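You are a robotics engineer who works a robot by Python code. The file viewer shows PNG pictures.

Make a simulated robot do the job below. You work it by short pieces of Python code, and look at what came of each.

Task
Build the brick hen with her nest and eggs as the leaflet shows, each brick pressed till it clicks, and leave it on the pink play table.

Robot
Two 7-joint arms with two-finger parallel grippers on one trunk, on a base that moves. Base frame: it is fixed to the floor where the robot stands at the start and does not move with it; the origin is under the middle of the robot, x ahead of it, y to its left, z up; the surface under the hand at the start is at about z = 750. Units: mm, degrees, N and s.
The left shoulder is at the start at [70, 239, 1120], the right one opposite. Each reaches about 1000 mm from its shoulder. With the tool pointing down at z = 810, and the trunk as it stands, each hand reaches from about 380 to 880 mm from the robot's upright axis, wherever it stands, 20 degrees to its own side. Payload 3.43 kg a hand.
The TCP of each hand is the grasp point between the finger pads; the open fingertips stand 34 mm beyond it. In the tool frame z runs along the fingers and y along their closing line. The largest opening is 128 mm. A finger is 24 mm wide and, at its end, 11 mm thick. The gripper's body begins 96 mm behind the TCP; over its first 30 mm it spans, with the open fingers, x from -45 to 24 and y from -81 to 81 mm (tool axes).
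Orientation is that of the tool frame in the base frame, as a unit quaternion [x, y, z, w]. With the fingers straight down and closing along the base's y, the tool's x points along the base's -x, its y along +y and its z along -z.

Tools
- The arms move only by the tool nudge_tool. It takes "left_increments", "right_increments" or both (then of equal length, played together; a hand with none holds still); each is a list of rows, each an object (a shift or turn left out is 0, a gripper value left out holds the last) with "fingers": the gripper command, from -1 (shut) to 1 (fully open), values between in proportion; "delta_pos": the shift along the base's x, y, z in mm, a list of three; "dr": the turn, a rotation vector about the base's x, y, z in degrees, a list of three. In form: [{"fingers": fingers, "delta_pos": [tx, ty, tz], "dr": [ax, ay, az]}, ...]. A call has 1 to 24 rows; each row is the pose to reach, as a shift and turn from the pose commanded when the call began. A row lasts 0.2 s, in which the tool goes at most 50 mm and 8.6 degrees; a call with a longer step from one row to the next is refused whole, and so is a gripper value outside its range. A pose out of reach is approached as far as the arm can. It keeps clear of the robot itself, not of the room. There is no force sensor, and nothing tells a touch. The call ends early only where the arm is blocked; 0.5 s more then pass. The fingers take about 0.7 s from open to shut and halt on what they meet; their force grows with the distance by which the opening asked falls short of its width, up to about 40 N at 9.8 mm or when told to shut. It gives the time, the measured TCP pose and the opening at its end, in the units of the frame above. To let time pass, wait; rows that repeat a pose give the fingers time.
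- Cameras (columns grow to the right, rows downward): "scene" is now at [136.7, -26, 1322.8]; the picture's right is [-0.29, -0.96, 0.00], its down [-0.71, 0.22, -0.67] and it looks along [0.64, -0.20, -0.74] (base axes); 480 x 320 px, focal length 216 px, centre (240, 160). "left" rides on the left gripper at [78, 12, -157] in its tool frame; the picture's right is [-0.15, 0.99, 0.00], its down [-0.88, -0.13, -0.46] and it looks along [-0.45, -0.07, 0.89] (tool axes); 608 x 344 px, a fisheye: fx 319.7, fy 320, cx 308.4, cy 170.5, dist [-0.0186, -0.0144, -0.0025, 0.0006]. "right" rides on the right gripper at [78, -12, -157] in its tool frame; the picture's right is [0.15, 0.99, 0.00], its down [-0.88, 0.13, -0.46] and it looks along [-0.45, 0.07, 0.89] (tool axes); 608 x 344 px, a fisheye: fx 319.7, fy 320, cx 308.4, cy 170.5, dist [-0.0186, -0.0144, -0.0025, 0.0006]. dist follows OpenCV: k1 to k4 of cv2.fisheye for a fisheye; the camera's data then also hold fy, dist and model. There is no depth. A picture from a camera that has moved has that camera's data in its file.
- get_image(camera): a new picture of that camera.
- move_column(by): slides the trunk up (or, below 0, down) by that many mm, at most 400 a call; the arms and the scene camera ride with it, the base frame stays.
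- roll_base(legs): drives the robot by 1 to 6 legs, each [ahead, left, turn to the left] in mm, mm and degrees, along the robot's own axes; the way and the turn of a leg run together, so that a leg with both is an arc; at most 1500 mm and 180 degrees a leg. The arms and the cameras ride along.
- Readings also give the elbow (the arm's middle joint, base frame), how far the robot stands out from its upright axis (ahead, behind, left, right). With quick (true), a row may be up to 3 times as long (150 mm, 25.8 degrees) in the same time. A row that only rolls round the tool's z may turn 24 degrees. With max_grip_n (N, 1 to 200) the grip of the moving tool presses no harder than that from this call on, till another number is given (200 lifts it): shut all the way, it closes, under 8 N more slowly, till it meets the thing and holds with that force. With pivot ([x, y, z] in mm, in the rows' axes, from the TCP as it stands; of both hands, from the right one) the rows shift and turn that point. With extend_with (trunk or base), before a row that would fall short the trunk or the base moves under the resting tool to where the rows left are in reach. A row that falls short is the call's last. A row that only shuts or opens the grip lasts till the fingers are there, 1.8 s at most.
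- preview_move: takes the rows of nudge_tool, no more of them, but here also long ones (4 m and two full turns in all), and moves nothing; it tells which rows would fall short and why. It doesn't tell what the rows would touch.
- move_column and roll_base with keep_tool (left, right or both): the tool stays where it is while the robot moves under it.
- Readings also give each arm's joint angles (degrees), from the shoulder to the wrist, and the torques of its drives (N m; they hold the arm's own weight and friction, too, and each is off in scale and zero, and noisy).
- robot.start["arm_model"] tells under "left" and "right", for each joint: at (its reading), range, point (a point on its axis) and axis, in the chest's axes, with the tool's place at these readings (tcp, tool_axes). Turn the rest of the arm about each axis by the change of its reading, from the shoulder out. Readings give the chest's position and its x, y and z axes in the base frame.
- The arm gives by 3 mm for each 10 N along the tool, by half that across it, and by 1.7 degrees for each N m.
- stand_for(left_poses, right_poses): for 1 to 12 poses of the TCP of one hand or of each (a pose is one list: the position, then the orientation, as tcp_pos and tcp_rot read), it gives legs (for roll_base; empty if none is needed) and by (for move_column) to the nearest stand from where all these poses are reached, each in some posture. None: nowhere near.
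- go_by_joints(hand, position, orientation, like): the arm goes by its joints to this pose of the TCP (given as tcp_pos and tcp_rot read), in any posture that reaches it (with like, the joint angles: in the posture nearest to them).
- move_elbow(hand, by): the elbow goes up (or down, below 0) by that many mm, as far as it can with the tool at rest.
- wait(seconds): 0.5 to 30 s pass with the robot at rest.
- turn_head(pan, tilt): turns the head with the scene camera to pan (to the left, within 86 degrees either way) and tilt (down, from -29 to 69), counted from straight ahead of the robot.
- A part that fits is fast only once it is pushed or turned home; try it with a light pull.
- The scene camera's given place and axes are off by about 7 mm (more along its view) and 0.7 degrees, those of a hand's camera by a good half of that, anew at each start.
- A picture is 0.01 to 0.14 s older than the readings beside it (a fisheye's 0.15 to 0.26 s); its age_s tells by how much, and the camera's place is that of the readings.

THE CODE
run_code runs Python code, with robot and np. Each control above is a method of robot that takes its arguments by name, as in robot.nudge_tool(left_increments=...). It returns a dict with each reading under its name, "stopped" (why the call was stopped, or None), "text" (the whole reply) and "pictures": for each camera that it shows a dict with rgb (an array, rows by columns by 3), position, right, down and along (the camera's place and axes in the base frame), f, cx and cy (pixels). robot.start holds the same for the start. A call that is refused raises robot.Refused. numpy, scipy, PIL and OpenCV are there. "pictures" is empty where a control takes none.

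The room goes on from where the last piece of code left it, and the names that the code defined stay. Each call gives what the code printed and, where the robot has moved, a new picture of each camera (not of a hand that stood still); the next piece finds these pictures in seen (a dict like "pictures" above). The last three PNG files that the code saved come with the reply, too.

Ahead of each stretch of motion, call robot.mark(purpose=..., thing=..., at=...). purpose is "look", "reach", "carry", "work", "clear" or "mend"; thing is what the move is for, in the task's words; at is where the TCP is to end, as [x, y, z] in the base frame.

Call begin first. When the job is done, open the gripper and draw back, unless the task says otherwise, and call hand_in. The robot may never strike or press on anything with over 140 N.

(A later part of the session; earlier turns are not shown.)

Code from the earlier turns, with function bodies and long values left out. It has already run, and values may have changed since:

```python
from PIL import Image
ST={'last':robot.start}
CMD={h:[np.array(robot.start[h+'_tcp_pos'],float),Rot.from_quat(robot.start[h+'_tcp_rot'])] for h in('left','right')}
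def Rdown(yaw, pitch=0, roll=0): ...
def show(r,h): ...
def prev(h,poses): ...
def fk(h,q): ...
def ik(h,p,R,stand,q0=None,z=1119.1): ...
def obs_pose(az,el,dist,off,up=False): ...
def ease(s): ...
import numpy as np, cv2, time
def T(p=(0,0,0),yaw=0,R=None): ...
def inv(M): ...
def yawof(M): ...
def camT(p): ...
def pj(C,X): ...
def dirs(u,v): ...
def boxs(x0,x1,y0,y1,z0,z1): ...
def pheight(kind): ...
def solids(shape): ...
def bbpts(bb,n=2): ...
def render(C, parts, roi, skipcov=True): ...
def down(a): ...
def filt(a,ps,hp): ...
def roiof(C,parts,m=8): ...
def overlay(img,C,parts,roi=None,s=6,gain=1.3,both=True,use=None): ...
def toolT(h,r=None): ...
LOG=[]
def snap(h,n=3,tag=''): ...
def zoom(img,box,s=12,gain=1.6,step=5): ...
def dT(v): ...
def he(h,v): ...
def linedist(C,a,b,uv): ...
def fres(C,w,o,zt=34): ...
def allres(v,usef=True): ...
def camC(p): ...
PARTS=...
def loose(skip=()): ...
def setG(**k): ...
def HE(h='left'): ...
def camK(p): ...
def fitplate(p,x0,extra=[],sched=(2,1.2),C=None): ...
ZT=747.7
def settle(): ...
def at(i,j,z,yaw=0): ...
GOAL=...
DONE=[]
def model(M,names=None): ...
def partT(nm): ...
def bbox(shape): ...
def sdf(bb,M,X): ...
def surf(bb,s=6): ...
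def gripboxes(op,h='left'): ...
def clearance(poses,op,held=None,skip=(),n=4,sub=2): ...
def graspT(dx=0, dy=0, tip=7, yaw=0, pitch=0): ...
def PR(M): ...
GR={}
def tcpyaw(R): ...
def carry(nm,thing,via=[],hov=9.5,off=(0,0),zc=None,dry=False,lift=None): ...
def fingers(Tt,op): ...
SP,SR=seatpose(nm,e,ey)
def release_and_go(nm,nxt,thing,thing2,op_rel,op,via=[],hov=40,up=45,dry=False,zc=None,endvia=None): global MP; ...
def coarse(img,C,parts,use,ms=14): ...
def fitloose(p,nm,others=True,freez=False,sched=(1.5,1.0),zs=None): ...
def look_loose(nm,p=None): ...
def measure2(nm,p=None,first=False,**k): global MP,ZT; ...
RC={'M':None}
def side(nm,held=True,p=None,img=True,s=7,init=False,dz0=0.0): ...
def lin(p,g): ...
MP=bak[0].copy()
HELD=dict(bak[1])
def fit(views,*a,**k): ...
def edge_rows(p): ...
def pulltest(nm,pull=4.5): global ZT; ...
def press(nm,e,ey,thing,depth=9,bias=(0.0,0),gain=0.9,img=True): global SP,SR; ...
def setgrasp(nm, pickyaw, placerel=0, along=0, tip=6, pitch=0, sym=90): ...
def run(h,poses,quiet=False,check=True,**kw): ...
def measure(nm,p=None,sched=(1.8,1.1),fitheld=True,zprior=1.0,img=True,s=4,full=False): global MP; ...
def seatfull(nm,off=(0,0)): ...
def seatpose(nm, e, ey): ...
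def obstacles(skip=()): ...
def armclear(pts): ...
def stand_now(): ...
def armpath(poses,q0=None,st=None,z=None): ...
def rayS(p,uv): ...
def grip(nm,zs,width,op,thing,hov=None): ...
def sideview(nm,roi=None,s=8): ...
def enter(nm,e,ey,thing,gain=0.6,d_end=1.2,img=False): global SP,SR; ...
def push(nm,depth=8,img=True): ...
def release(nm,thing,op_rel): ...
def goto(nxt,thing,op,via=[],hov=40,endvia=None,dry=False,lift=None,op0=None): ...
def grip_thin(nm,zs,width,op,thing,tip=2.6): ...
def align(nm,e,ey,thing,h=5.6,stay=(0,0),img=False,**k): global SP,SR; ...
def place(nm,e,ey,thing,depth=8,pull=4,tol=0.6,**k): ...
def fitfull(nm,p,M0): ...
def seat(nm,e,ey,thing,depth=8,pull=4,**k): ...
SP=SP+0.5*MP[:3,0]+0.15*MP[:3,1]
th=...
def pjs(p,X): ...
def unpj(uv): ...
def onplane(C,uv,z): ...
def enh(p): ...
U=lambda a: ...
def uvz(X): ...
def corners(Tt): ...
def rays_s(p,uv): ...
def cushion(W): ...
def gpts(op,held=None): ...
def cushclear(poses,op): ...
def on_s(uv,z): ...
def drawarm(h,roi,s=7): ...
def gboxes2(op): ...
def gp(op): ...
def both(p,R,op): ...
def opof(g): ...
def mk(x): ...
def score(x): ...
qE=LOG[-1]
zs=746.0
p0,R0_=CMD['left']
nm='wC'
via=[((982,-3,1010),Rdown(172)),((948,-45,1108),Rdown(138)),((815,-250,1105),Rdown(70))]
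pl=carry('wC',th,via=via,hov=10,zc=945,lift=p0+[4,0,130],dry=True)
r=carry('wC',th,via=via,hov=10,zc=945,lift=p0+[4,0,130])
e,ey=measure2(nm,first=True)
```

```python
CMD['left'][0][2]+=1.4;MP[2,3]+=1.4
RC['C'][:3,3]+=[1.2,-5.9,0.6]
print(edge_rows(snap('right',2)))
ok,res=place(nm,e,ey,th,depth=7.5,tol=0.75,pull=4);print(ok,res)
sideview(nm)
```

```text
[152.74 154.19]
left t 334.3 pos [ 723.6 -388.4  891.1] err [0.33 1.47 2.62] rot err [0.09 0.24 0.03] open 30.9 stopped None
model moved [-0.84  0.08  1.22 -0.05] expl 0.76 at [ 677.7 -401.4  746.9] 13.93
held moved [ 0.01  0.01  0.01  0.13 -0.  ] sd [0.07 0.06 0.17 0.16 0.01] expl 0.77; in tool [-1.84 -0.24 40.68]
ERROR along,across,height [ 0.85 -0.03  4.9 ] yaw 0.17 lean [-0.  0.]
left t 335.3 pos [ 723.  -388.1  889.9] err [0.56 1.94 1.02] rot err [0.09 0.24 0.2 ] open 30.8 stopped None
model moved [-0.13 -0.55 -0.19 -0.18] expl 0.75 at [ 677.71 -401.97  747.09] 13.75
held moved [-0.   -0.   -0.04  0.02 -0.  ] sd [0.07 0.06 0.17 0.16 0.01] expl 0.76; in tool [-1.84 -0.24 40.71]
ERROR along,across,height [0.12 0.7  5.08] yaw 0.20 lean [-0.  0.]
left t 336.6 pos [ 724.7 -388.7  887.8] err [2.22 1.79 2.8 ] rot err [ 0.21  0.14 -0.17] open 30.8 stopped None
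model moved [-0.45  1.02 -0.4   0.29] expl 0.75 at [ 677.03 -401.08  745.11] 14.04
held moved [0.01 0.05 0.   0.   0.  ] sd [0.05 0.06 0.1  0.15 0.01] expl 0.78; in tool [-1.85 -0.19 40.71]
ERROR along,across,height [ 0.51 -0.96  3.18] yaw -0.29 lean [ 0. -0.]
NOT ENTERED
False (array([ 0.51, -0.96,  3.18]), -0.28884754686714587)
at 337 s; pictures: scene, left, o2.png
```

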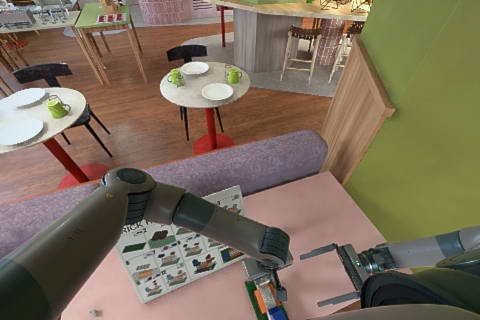

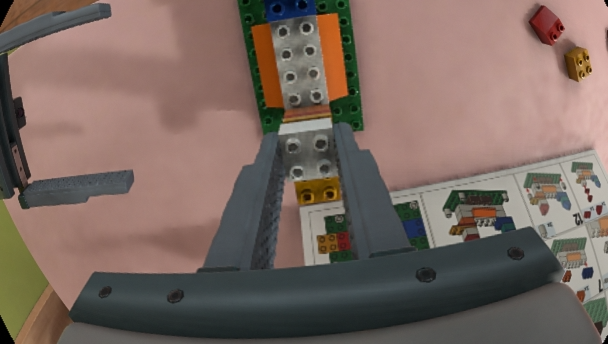

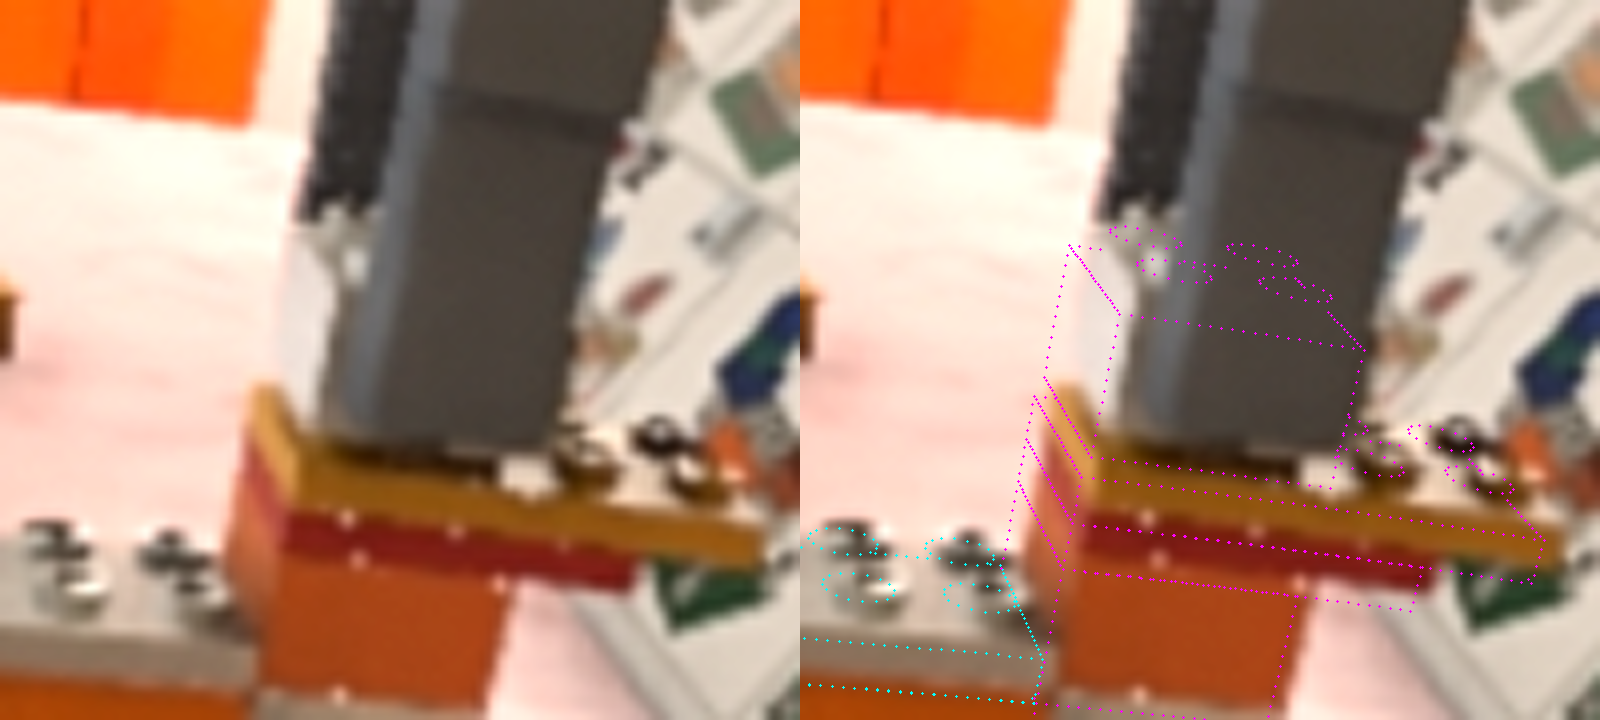

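```python
Rr=snap('right',6)
im=Rr['rgb'][20:80,320:400].astype(np.float32)
Image.fromarray(cv2.resize(np.clip((im-30)*1.15,0,255).astype(np.uint8),None,fx=14,fy=14,interpolation=cv2.INTER_CUBIC)).save('a.png')
q=snap('left',5,'wC check');e,ey=measure2(nm,q,zprior=.5,sched=(1.3,),full=True)
print(SP,CMD['left'][0])
```

```text
model moved [ 0.01 -0.   -0.48  0.01] expl 0.75 at [ 677.04 -401.09  745.02] 14.06
held moved [-0.02  0.02  0.09  0.    0.15] sd [0.11 0.06 0.27 0.15 0.21] expl 0.77; in tool [-1.78 -0.17 40.62]
ERROR along,across,height [ 0.43 -0.95  3.36] yaw -0.30 lean [ 0.15 -0.  ]
[ 722.48 -390.49  883.8 ] [ 722.48 -390.49  885.  ]
at 337 s; pictures: a.png, o.png
```

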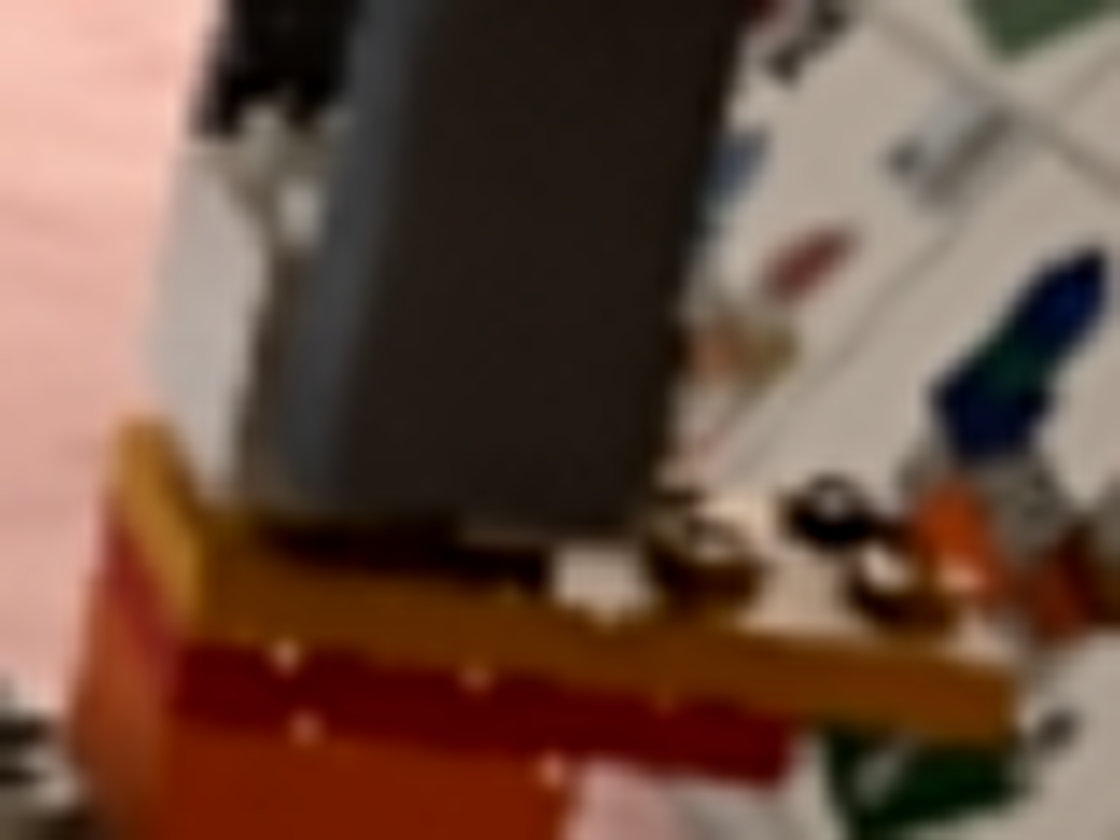

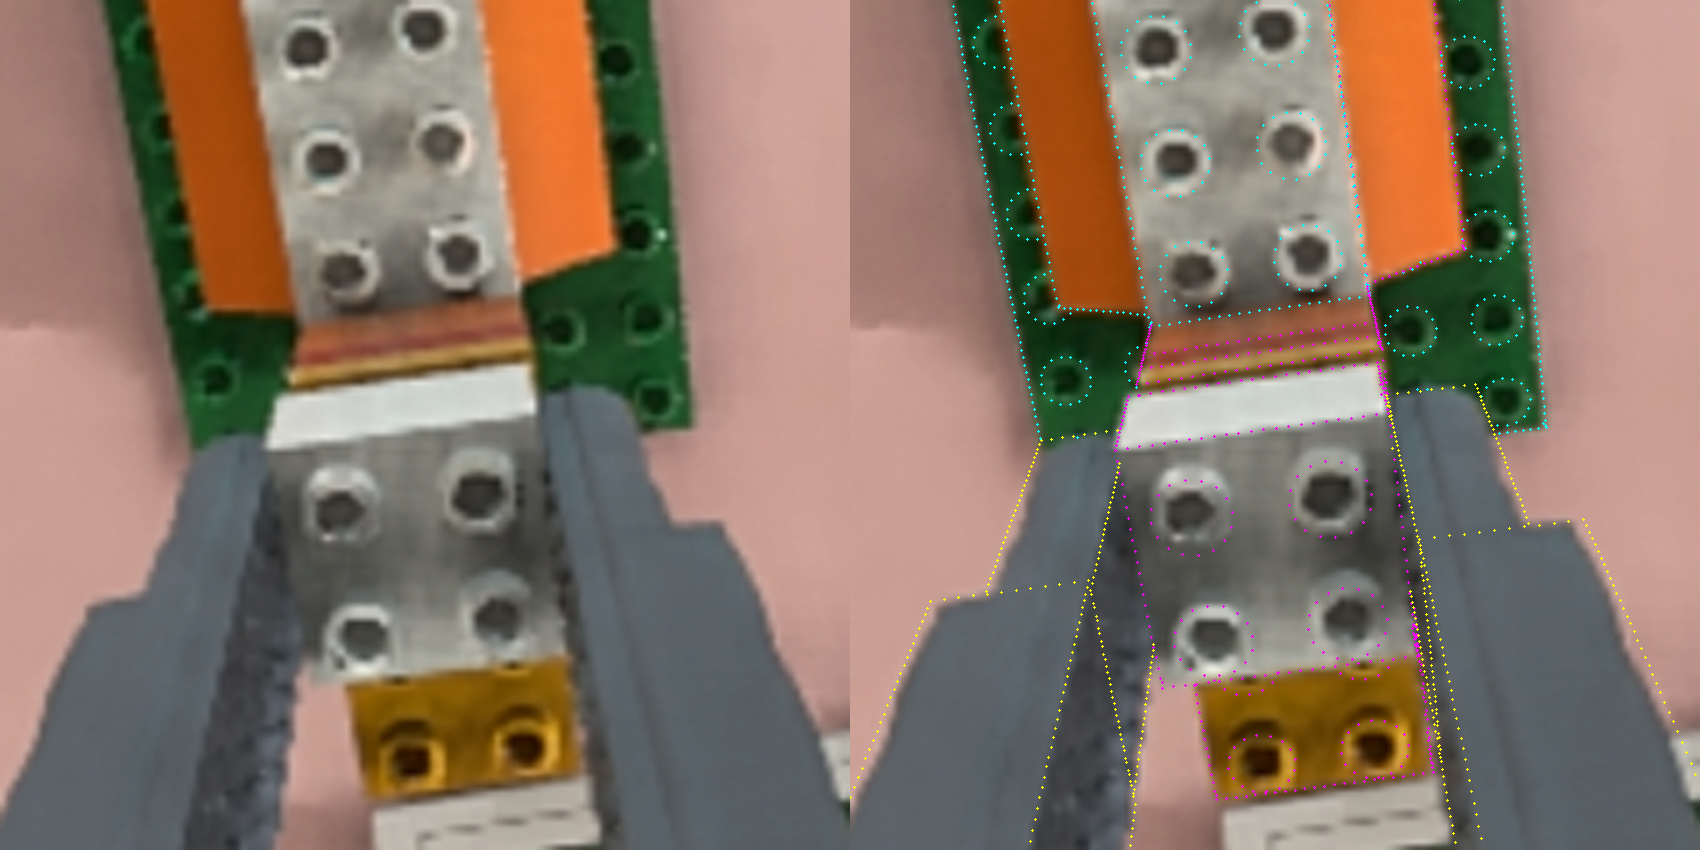

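```python
def sidefit(nm,under,Rr=None,img=True):
    Rr=Rr or snap('right',5);C=RC['C'].copy();Tt=T(CMD['left'][0],R=CMD['left'][1]);Mn=T([MP[0,3],MP[1,3],ZT],yawof(MP));K=Mn@inv(MP)
    Mh=K@Tt@HELD[nm];fg=fingers(K@Tt,ST['last']['left_opening']+1.2);ax=Mn[:3,0]
    names=[n for n in DONE if n!=nm];use=[1+names.index(n) for n in under]
    sh=lambda a,z:T(ax*a+[0,0,z])
    def sc(x,y): return C,model(sh(*x)@Mn,names)+[(PARTS[nm][0],sh(*x)@sh(*y)@Mh)]+[(s,sh(*x)@sh(*y)@M) for s,M in fg]
    x,sd,i1=fit([dict(img=Rr['rgb'],scene=lambda x:sc(x,[0,0]),use=use,fm=1)],np.zeros(2),[.3,.3],iters=5,sched=(2.5,2,1.5,1))
    y,sd2,i2=fit([dict(img=Rr['rgb'],scene=lambda y:sc(x,y),use=[len(names)+1],fm=0+1)],np.zeros(2),[.3,.3],iters=5,sched=(1.0,))
    E=inv(Mn)@sh(*y)@Mh;e=E[:3,3]-GOAL[nm][:3,3];print('side: model shift',x,'expl %.2f'%i1[0]['expl'],'held shift',y,sd2,'expl %.2f'%i2[0]['expl'],'-> along %.2f height %.2f'%(e[0],e[2]))
    RC['C'][:3,3]-=ax*x[0]+[0,0,x[1]]
    if img:
        C_,parts=sc(x,y);Image.fromarray(overlay(Rr['rgb'],C_,parts,s=9,roi=roiof(C_,[parts[len(names)+1]],22),gain=1.1)).save('o2.png')
    return e
es=sidefit(nm,['orange','red23','yplate'],Rr)
```

```text
side: model shift [2.37 2.27] expl 0.52 held shift [-0.58  0.41] [0.26 0.43] expl 0.51 -> along -0.15 height 3.78
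at 337 s; pictures: o2.png
```

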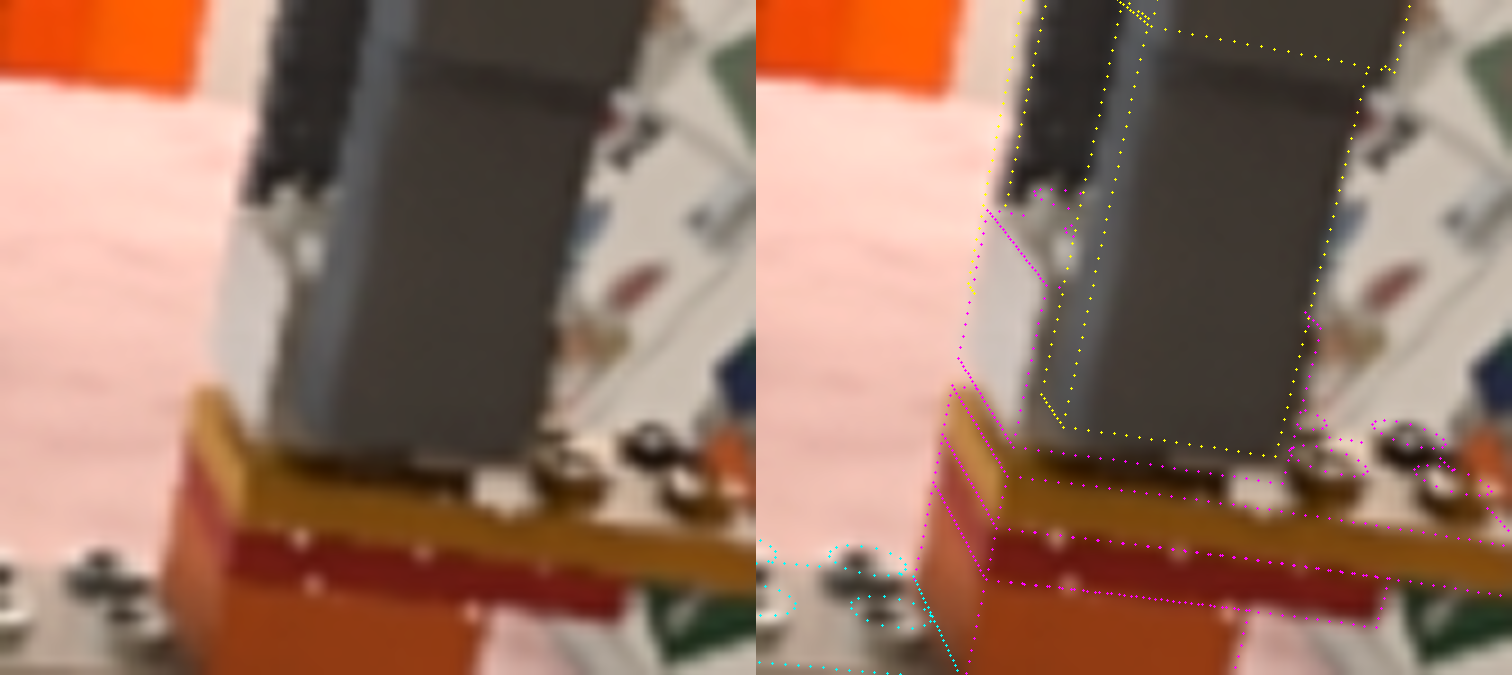

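```python
ee=np.array([0.6,-0.85,0]);SP=SP-MP[:3,:3]@ee
robot.mark(purpose='work',thing=th,at=[float(v) for v in SP])
run('left',[(SP+[0,0,d],SR,None) for d in(4.2,4.2,2.6,1.0)],quiet=True);settle();show(ST['last'],'left')
ea,eya=measure2(nm,zprior=.1,sched=(1.5,))
es=sidefit(nm,['orange','red23','yplate'])
```

```text
left t 338.2 pos [ 722.1 -389.1  887.1] err [0.41 0.71 2.3 ] rot err [ 0.11  0.01 -0.17] open 30.8 stopped None
model moved [-0.39  0.02 -0.21 -0.1 ] expl 0.72 at [ 676.66 -401.16  745.79] 13.96
held moved [-0.04 -0.03  0.    0.06  0.  ] sd [0.05 0.07 0.1  0.16 0.01] expl 0.74; in tool [-1.74 -0.2  40.62]
ERROR along,across,height [ 0.18 -0.07  2.4 ] yaw -0.13 lean [ 0.15 -0.  ]
side: model shift [-0.74 -0.07] expl 0.55 held shift [-0.71  1.02] [0.2  0.32] expl 0.67 -> along -0.53 height 3.42
at 338 s; pictures: scene, o.png, o2.png
```

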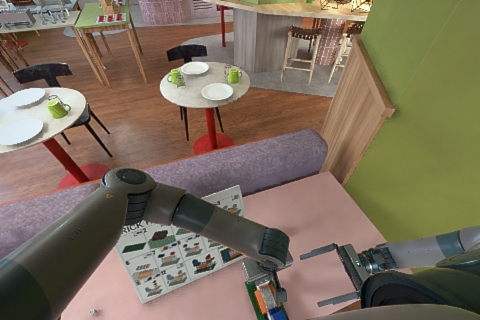

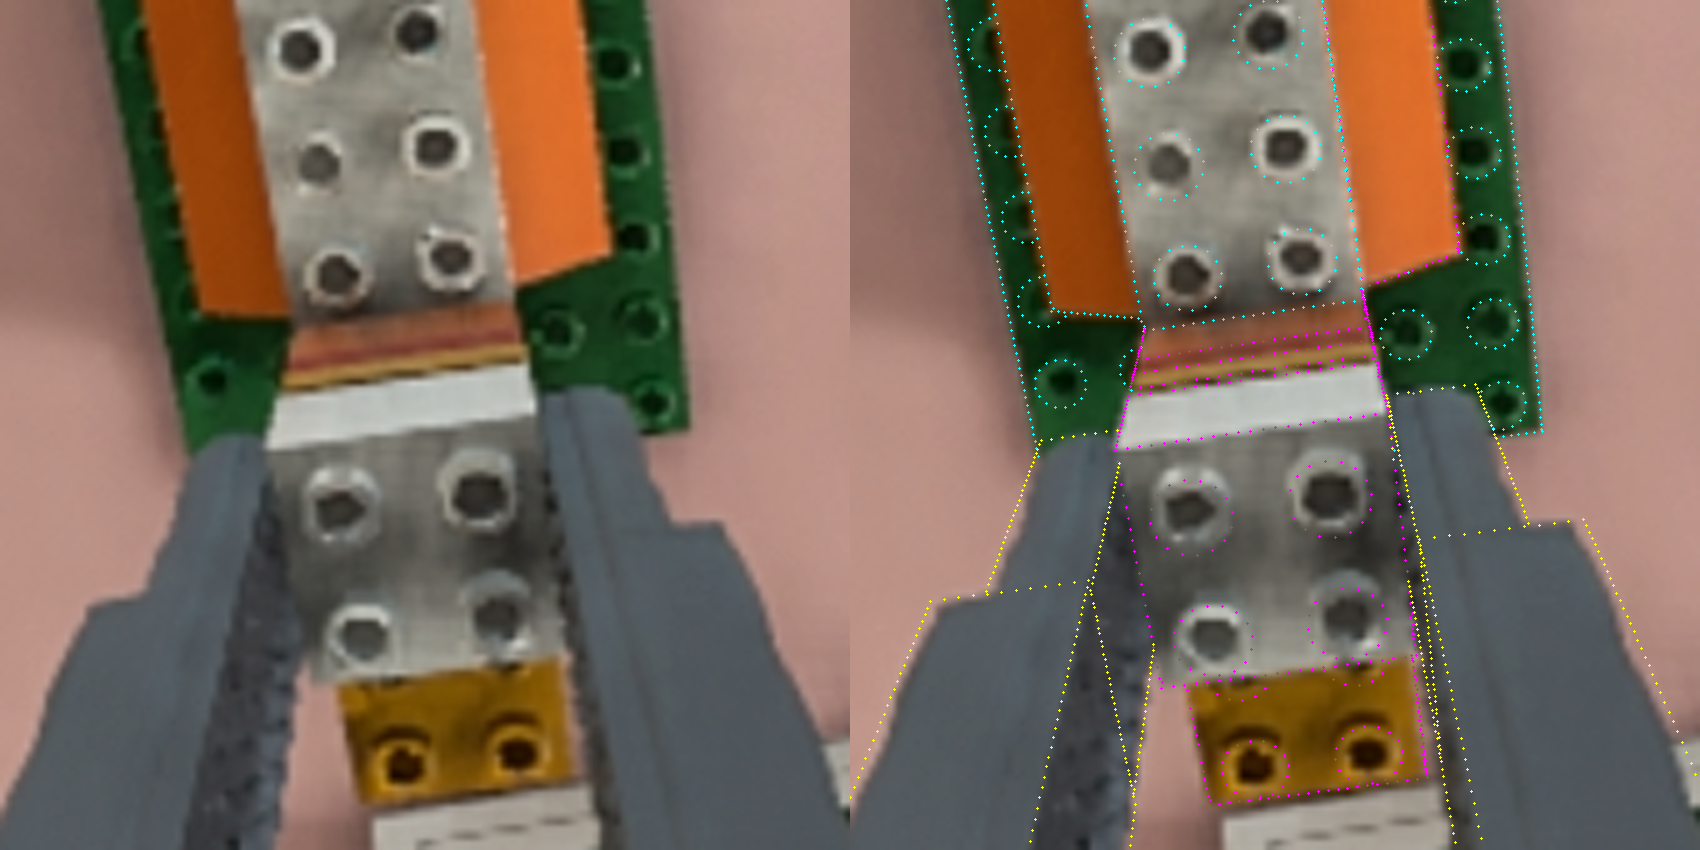

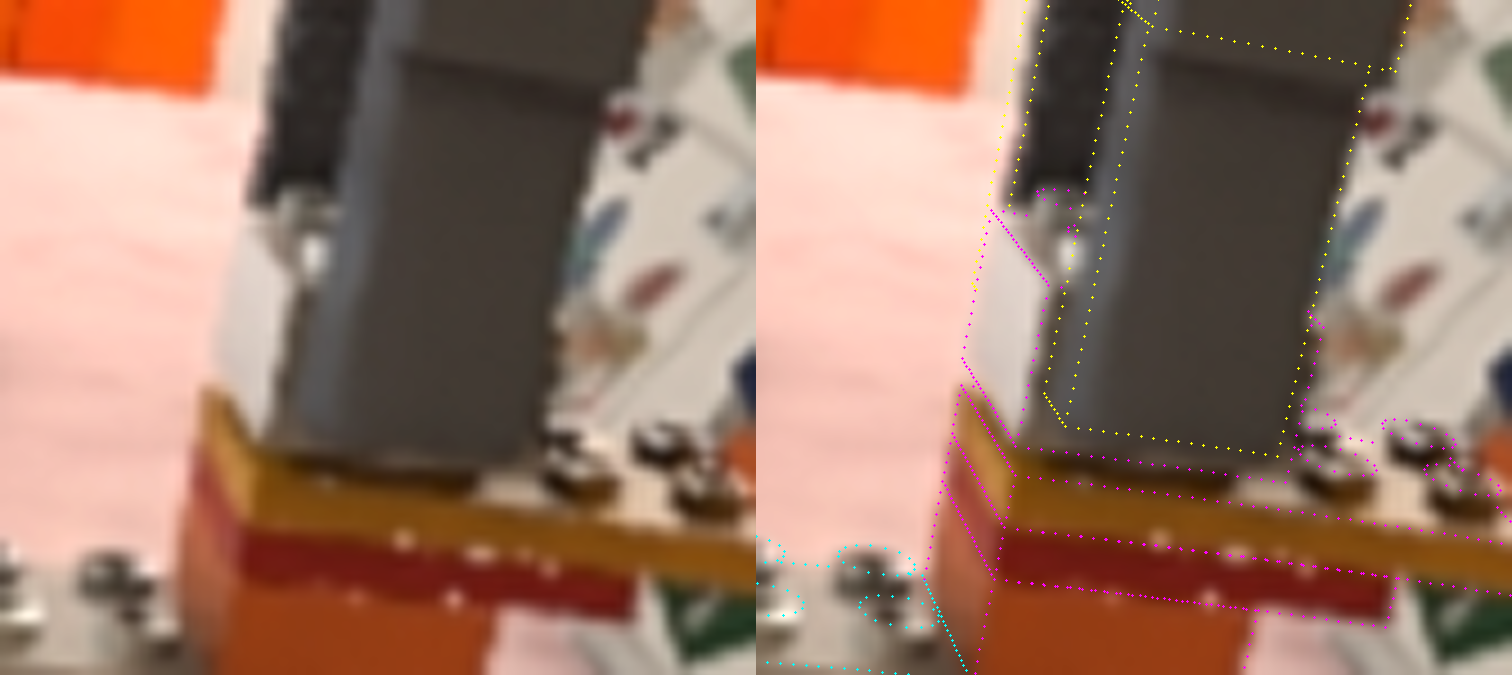

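```python
def crop(p,roi,s=12,g=1.1): return cv2.resize(np.clip(p['rgb'][roi[1]:roi[3],roi[0]:roi[2]]*g,0,255).astype(np.uint8),None,fx=s,fy=s,interpolation=cv2.INTER_CUBIC)
before=snap('right',4)
e1,ey1=push(nm,7.5,img=False);print('drop %.2f'%(ea[2]-e1[2]))
after=snap('right',4);ims=[crop(before,(325,20,385,80),9),crop(after,(325,20,385,80),9)]
if ea[2]-e1[2]>1.7:
    e2,rise=pulltest(nm,4);ims.append(crop(snap('right',4),(325,20,385,80),9))
Image.fromarray(np.concatenate(ims,1)).save('a.png')
```

```text
left t 339.6 pos [ 723.5 -390.2  884.2] err [ 1.81 -0.39  7.9 ] rot err [ 0.1   0.13 -0.17] open 30.8 stopped None
model moved [ 0.02  0.06 -0.2  -0.02] expl 0.75 at [ 676.66 -401.09  740.2 ] 13.94
held moved [-0.06 -0.01  0.08  0.06  0.  ] sd [0.04 0.06 0.08 0.13 0.01] expl 0.74; in tool [-1.68 -0.22 40.53]
ERROR along,across,height [ 0.09 -0.13 -0.43] yaw -0.05 lean [ 0.15 -0.  ]
drop 2.83
PULL: plate edge rose by px [1.84 2.45]
model moved [ 0.06  0.06  0.82 -0.06] expl 0.74 at [ 676.71 -401.01  751.62] 13.87

ERROR along,across,height [ 0.03 -0.14 -0.35] yaw 0.01 lean [ 0.15 -0.  ]
at 341 s; pictures: scene, a.png
```

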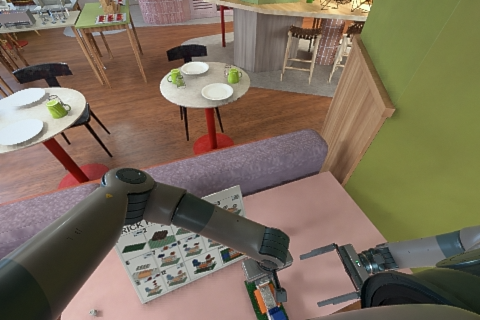

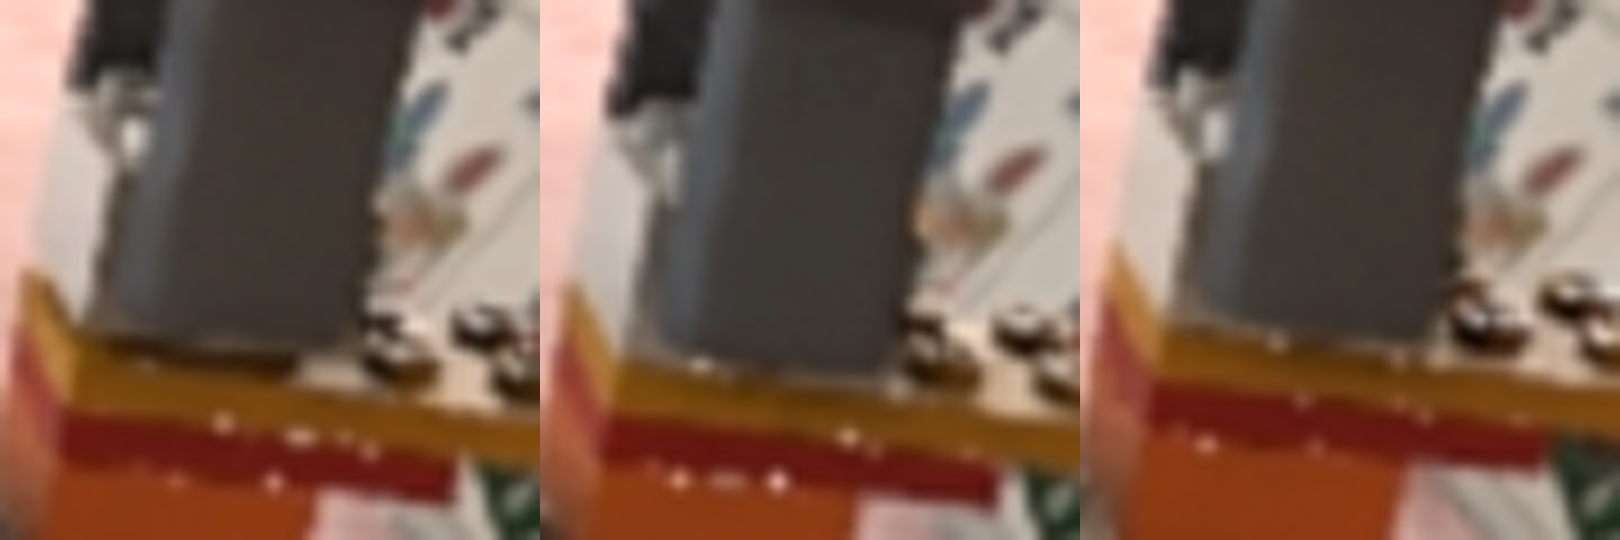

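```python
release('wC',th,44)
setgrasp('red22',17,along=0,tip=3,pitch=0)
p,R=PR(partT('red22')@GR['red22'])
via=[((690,-200,915),Rdown(15)),((630,-50,860),Rdown(17))]
pl=goto('red22','red 2x2 plate',45,via=via,endvia=p+[12,-8,52],dry=True)
print(armpath(pl)[0]);print([np.round(a) for a,b,c in pl])
```

```text
red22 pick yaw 17.3 place yaw 13.9 part yaw in model 0
14 rows; clear [('MwC', (24.9, 0)), ('red22', (32.8, 11)), ('spare', (42.8, 9)), ('Myplate', (43.9, 0))] at grip [('spare', (58.4, 0)), ('rslope', (105.0, 0)), ('leaflet', (138.1, 0)), ('stand', (142.5, 0))]
every row is in reach
[(161.0, 0), (172.0, 0), (173.0, 0), (174.0, 0), (173.0, 0), (171.0, 0), (168.0, 0), (164.0, 0), (163.0, 0), (170.0, 0), (182.0, 0), (202.0, 0), (230.0, 0), (234.0, 0)]
[array([ 722., -390.,  905.]), array([ 719., -373.,  926.]), array([ 713., -337.,  926.]), array([ 706., -298.,  923.]), array([ 700., -259.,  920.]), array([ 693., -220.,  916.]), array([ 683., -184.,  909.]), array([ 669., -149.,  896.]), array([ 656., -114.,  883.]), array([642., -79., 871.]), array([624., -47., 859.]), array([599., -19., 847.]), array([572.,   6., 834.]), array([560.,  14., 825.])]
at 342 s; pictures: scene, left
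```

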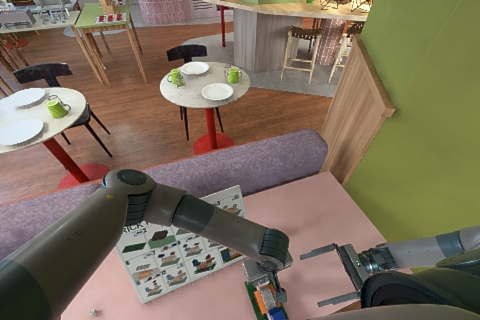

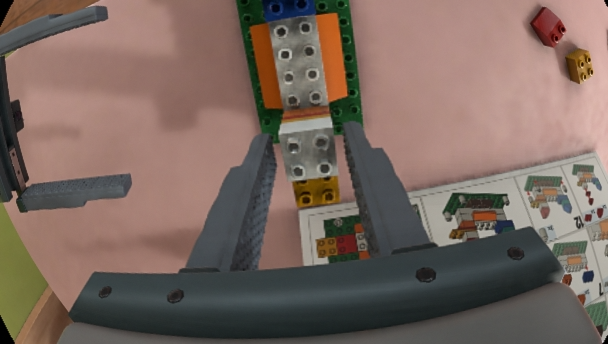

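```python
nm='red22';th='red 2x2 plate'
goto(nm,th,45,via=via,endvia=p+[12,-8,52]);print(ST['last']['left_joint angles'])
zs=look_loose(nm)
```

```text
14 rows; clear [('MwC', (24.9, 0)), ('red22', (32.8, 11)), ('spare', (42.8, 9)), ('Myplate', (43.9, 0))] at grip [('spare', (58.4, 0)), ('rslope', (105.0, 0)), ('leaflet', (138.1, 0)), ('stand', (142.5, 0))]
left t 345.9 pos [559.4  15.  825.2] err [-0.69  0.67  0.5 ] rot err [0.32 0.17 0.04] open 45.0 stopped None
left t 346.4 pos [560.9  13.4 825.4] err [ 0.81 -0.93  0.7 ] rot err [0.32 0.17 0.04] open 45.0 stopped None
[42.5, 53.6, -121.6, 132.2, -163.5, 70.1, -69.0]
red22 coarse [ 3.02 -3.93] 0.79 fit [563.59  10.54 747.49  17.19] shift [ 3.51 -3.8  -0.21 -0.15] [0.24 0.07 0.62 0.29] 0.71
table here in command frame 748.1 (reading says 748.4 ) pose [563.37  10.51  17.19]
at 346 s; pictures: scene, left, o.png
```

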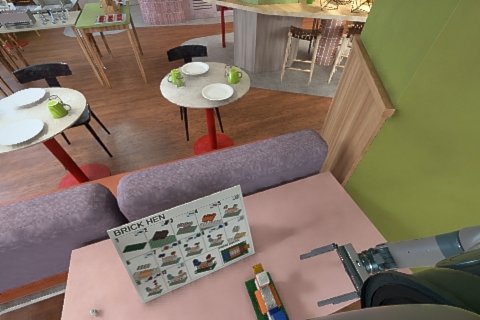

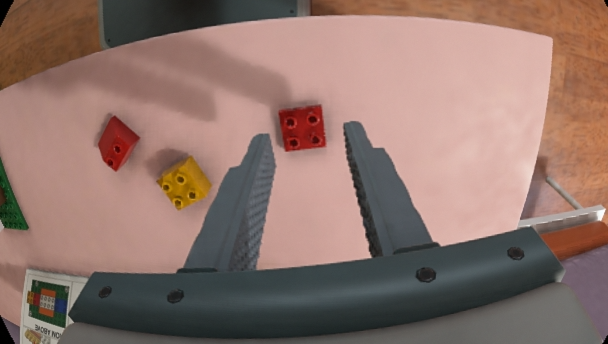

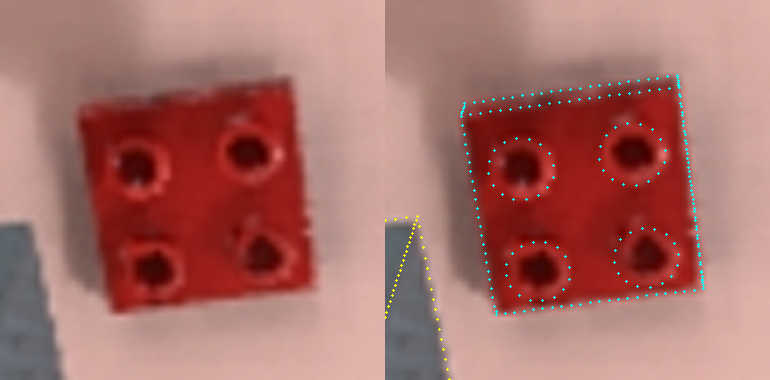

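```python
r=grip_thin(nm,zs,32,45,th,tip=2.8);print(r['left_joint angles'])
```

```text
left t 348.6 pos [563.4  10.4 785.9] err [ 0.03 -0.11  1.  ] rot err [0.32 0.16 0.19] open 45.0 stopped None
red22 coarse [-1.12 -1.43] 0.72 fit [563.02   9.45 746.46  17.02] shift [-0.36 -1.06 -1.24 -0.17] [0.23 0.07 0.53 0.27] 0.64
fingertips above the table 4.44; part in tool [ 0.65 -0.91 38.44] wanted [-0.  0. 37.]
left t 349.5 pos [564.6  12.6 787.1] err [1.23 2.09 3.84] rot err [ 0.19  0.26 -0.16] open 30.9 stopped None
[40.3, 50.9, -121.1, 125.3, -164.1, 66.1, -69.5]
at 350 s; pictures: scene, left
```

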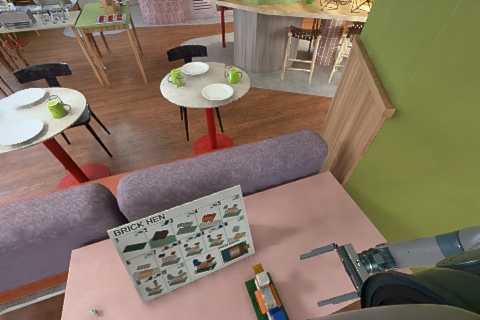

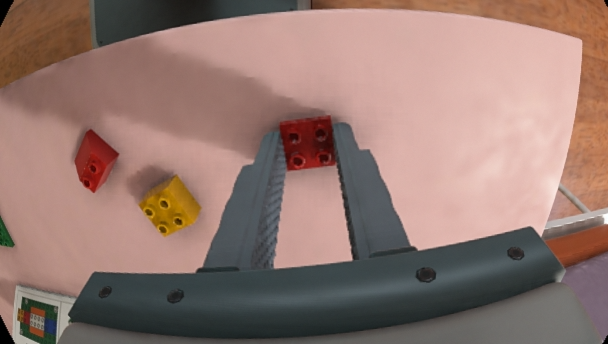

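```python
settle();show(ST['last'],'left');q=snap('left',4,'red22 held');x,V=fitloose(q,nm,freez=True)
print('part in tool',(inv(q['cmd'])@T(x[:3],x[3]))[:3,3],HELD[nm][:3,3])
Image.fromarray(overlay(q['rgb'],*V['scene'](x),s=8,use=[0],gain=1.2)).save('o.png')
```

```text
left t 350.0 pos [564.5  12.4 787.1] err [1.13 1.89 3.84] rot err [ 0.32  0.16 -0.16] open 30.9 stopped None
red22 coarse [-0.66 -0.11] 0.74 fit [562.67  10.38 744.98  17.55] shift [-0.7  -0.13 -2.72  0.36] [0.3  0.11 0.69 0.32] 0.62
part in tool [ 0.71  0.08 38.27] [ 0.65 -0.15 36.8 ]
at 350 s; pictures: scene, o.png
```

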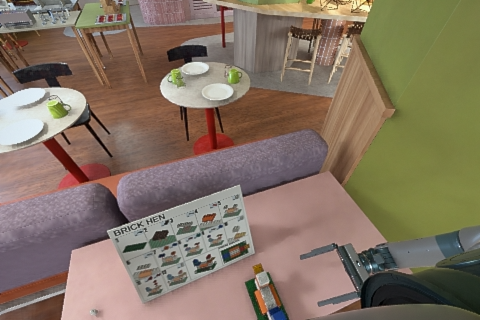

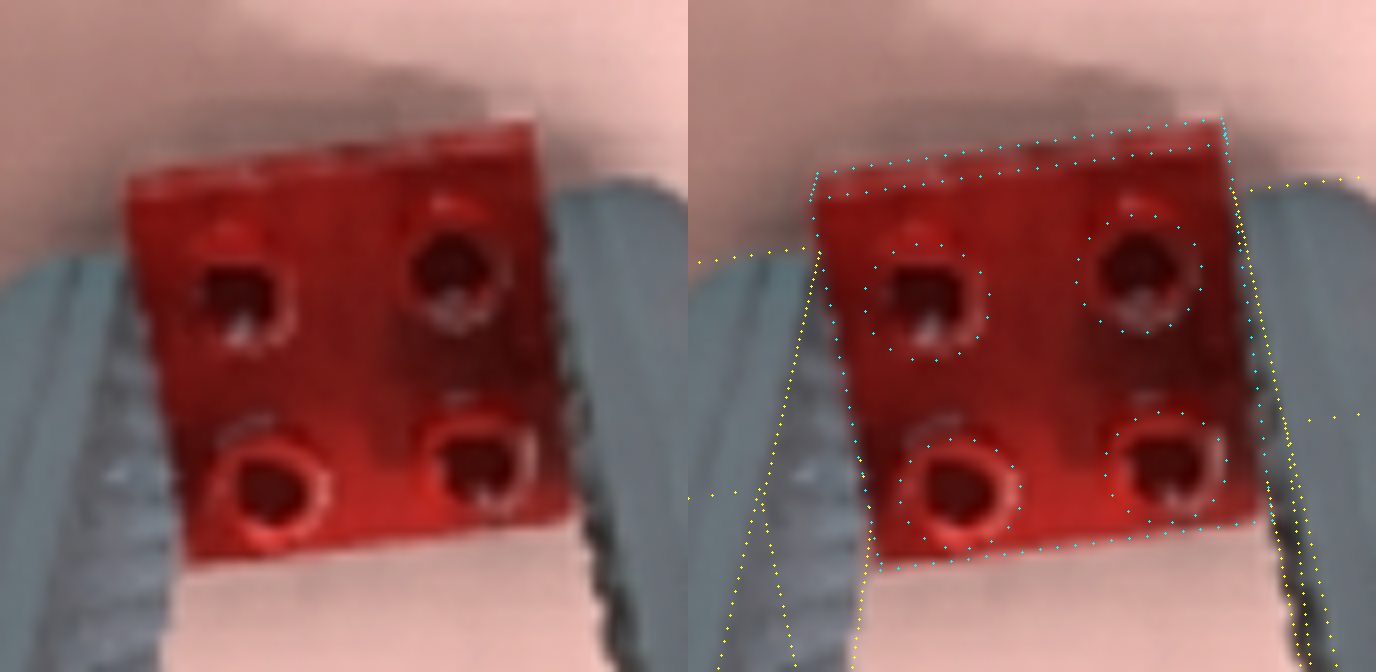

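```python
HELD[nm][:3,3]=[0.7,-0.1,38.2]
p0=CMD['left'][0]
via=[((635,-55,868),Rdown(16)),((700,-230,935),Rdown(14))]
pl=carry(nm,th,via=via,hov=11,zc=938,lift=p0+[6,-4,38],dry=True);prev('left',pl)
r=carry(nm,th,via=via,hov=11,zc=938,lift=p0+[6,-4,38]);show(ST['last'],'left');print(ST['last']['left_joint angles'])
e,ey=measure2(nm,first=True,full=True)
es=sidefit(nm,['wC','red23','yplate'])
```

```text
16 rows; clear [('MwC', (16.5, 12)), ('Myplate', (35.7, 12)), ('spare', (38.4, 1)), ('Mred23', (42.1, 12))]
every row is in reach
16 rows; clear [('MwC', (16.5, 12)), ('Myplate', (35.7, 12)), ('spare', (38.4, 1)), ('Mred23', (42.1, 12))]
left t 353.8 pos [ 723.2 -388.3  910.4] err [-0.11  1.2  -0.5 ] rot err [-0.13  0.1  -0.09] open 30.9 stopped None
left t 354.3 pos [ 723.2 -388.2  910.4] err [-0.11  1.3  -0.5 ] rot err [-0.13  0.1  -0.09] open 30.9 stopped None
[50.6, -5.6, -102.6, 105.3, -129.8, 93.3, -61.4]
coarse model [-1.07  0.84] 0.83 held [-0.07  0.62] 0.42
model moved [ 0.5  -0.2   0.11 -0.13] expl 0.75 at [ 676.17 -400.25  748.91] 13.74
held moved [ 0.25 -0.68 -0.81  0.04 -0.06] sd [0.18 0.08 0.45 0.16 0.43] expl 0.73; in tool [ 0.36 -0.17 39.01]
ERROR along,across,height [-0.02 -0.93  7.77] yaw 0.17 lean [-0.06 -0.  ]
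side: model shift [-0.31 -0.  ] expl 0.50 held shift [-1.14  2.86] [0.27 0.23] expl 0.81 -> along -1.16 height 10.63
at 354 s; pictures: scene, left, o.png, o2.png
```

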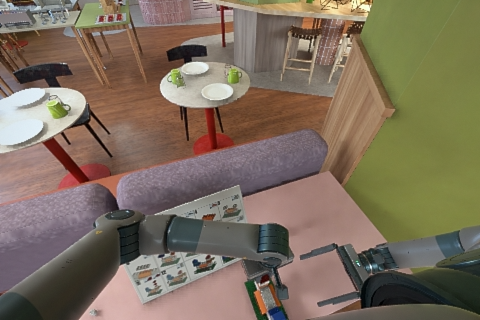

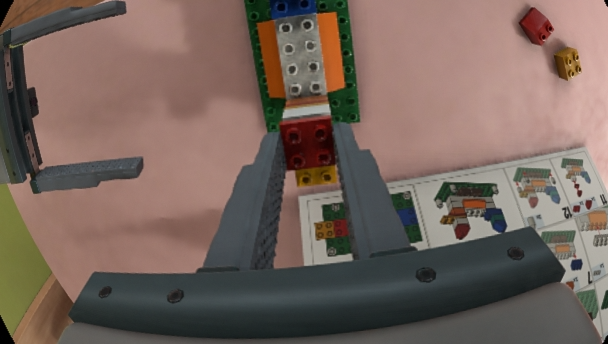

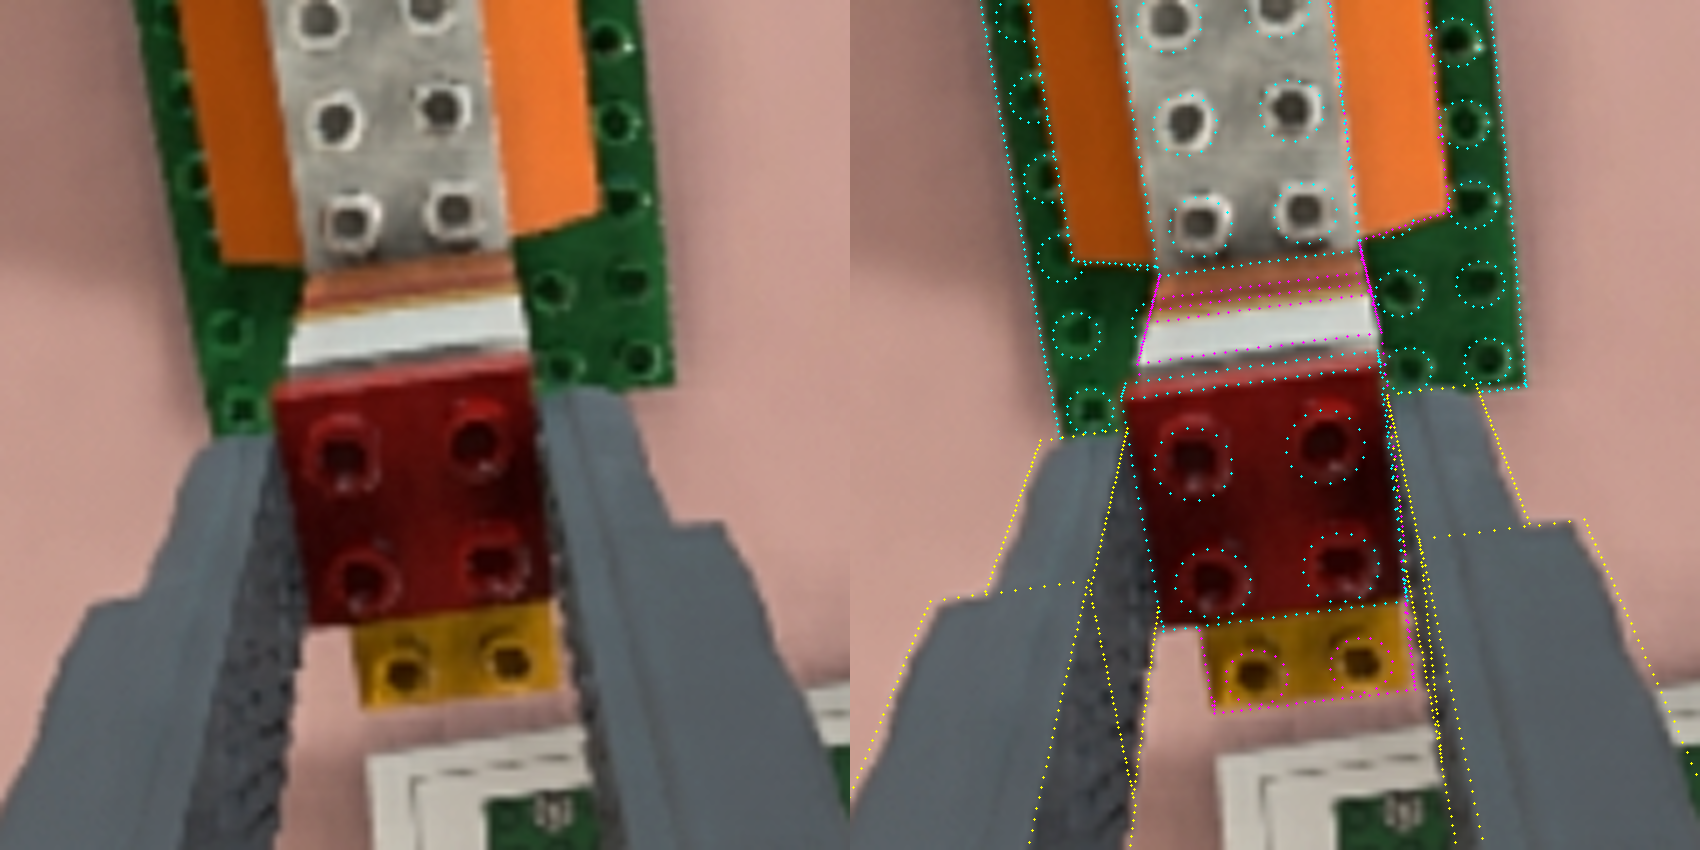

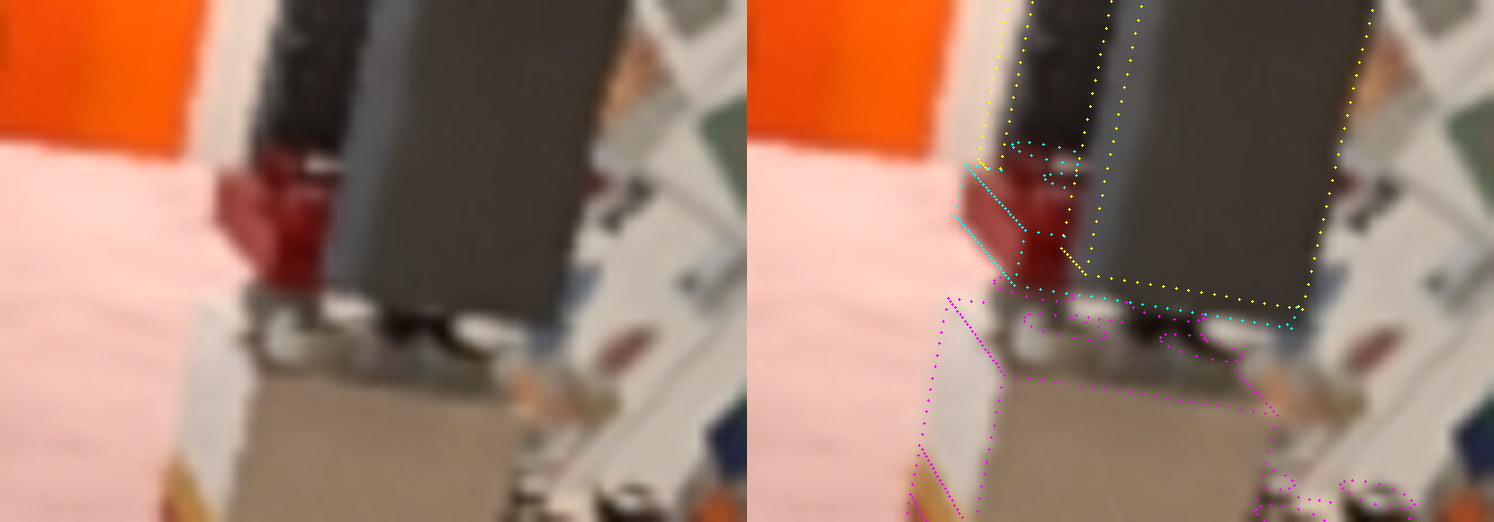

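```python
def rayshift(nm,dz):
    c=HE('left')[:3,3];P=HELD[nm][:3,3]-[0,0,3];HELD[nm][:3,3]+=(c-P)*dz/(P[2]-c[2])
rayshift(nm,2.0)
e,ey=measure2(nm,zprior=.1,sched=(1.3,),img=False)
e,ey=align(nm,e,ey,th,h=5.4)
es=sidefit(nm,['wC','red23','yplate'])
```

```text
model moved [ 0.01 -0.    0.12 -0.01] expl 0.75 at [ 676.18 -400.25  748.92] 13.74
held moved [ 0.1   0.   -0.05 -0.07  0.  ] sd [0.06 0.09 0.1  0.18 0.01] expl 0.71; in tool [ 1.06 -0.06 37.06]
ERROR along,across,height [-0.73 -0.81  9.71] yaw 0.11 lean [-0.06 -0.  ]
left t 355.7 pos [ 724.2 -388.4  907.7] err [0.34 0.13 1.11] rot err [-0.11  0.05  0.01] open 30.9 stopped None
model moved [ 0.49  1.23  0.9  -0.12] expl 0.76 at [ 676.36 -398.94  748.08] 13.61
held moved [ 0.08 -0.04 -0.21 -0.1   0.  ] sd [0.08 0.1  0.18 0.18 0.01] expl 0.79; in tool [ 0.98 -0.09 37.27]
ERROR along,across,height [-0.41 -1.17  6.03] yaw 0.03 lean [0. 0.]
side: model shift [-0.24 -0.2 ] expl 0.57 held shift [-0.45  0.89] [0.21 0.25] expl 0.77 -> along -0.86 height 6.92
at 356 s; pictures: scene, left, o2.png
```

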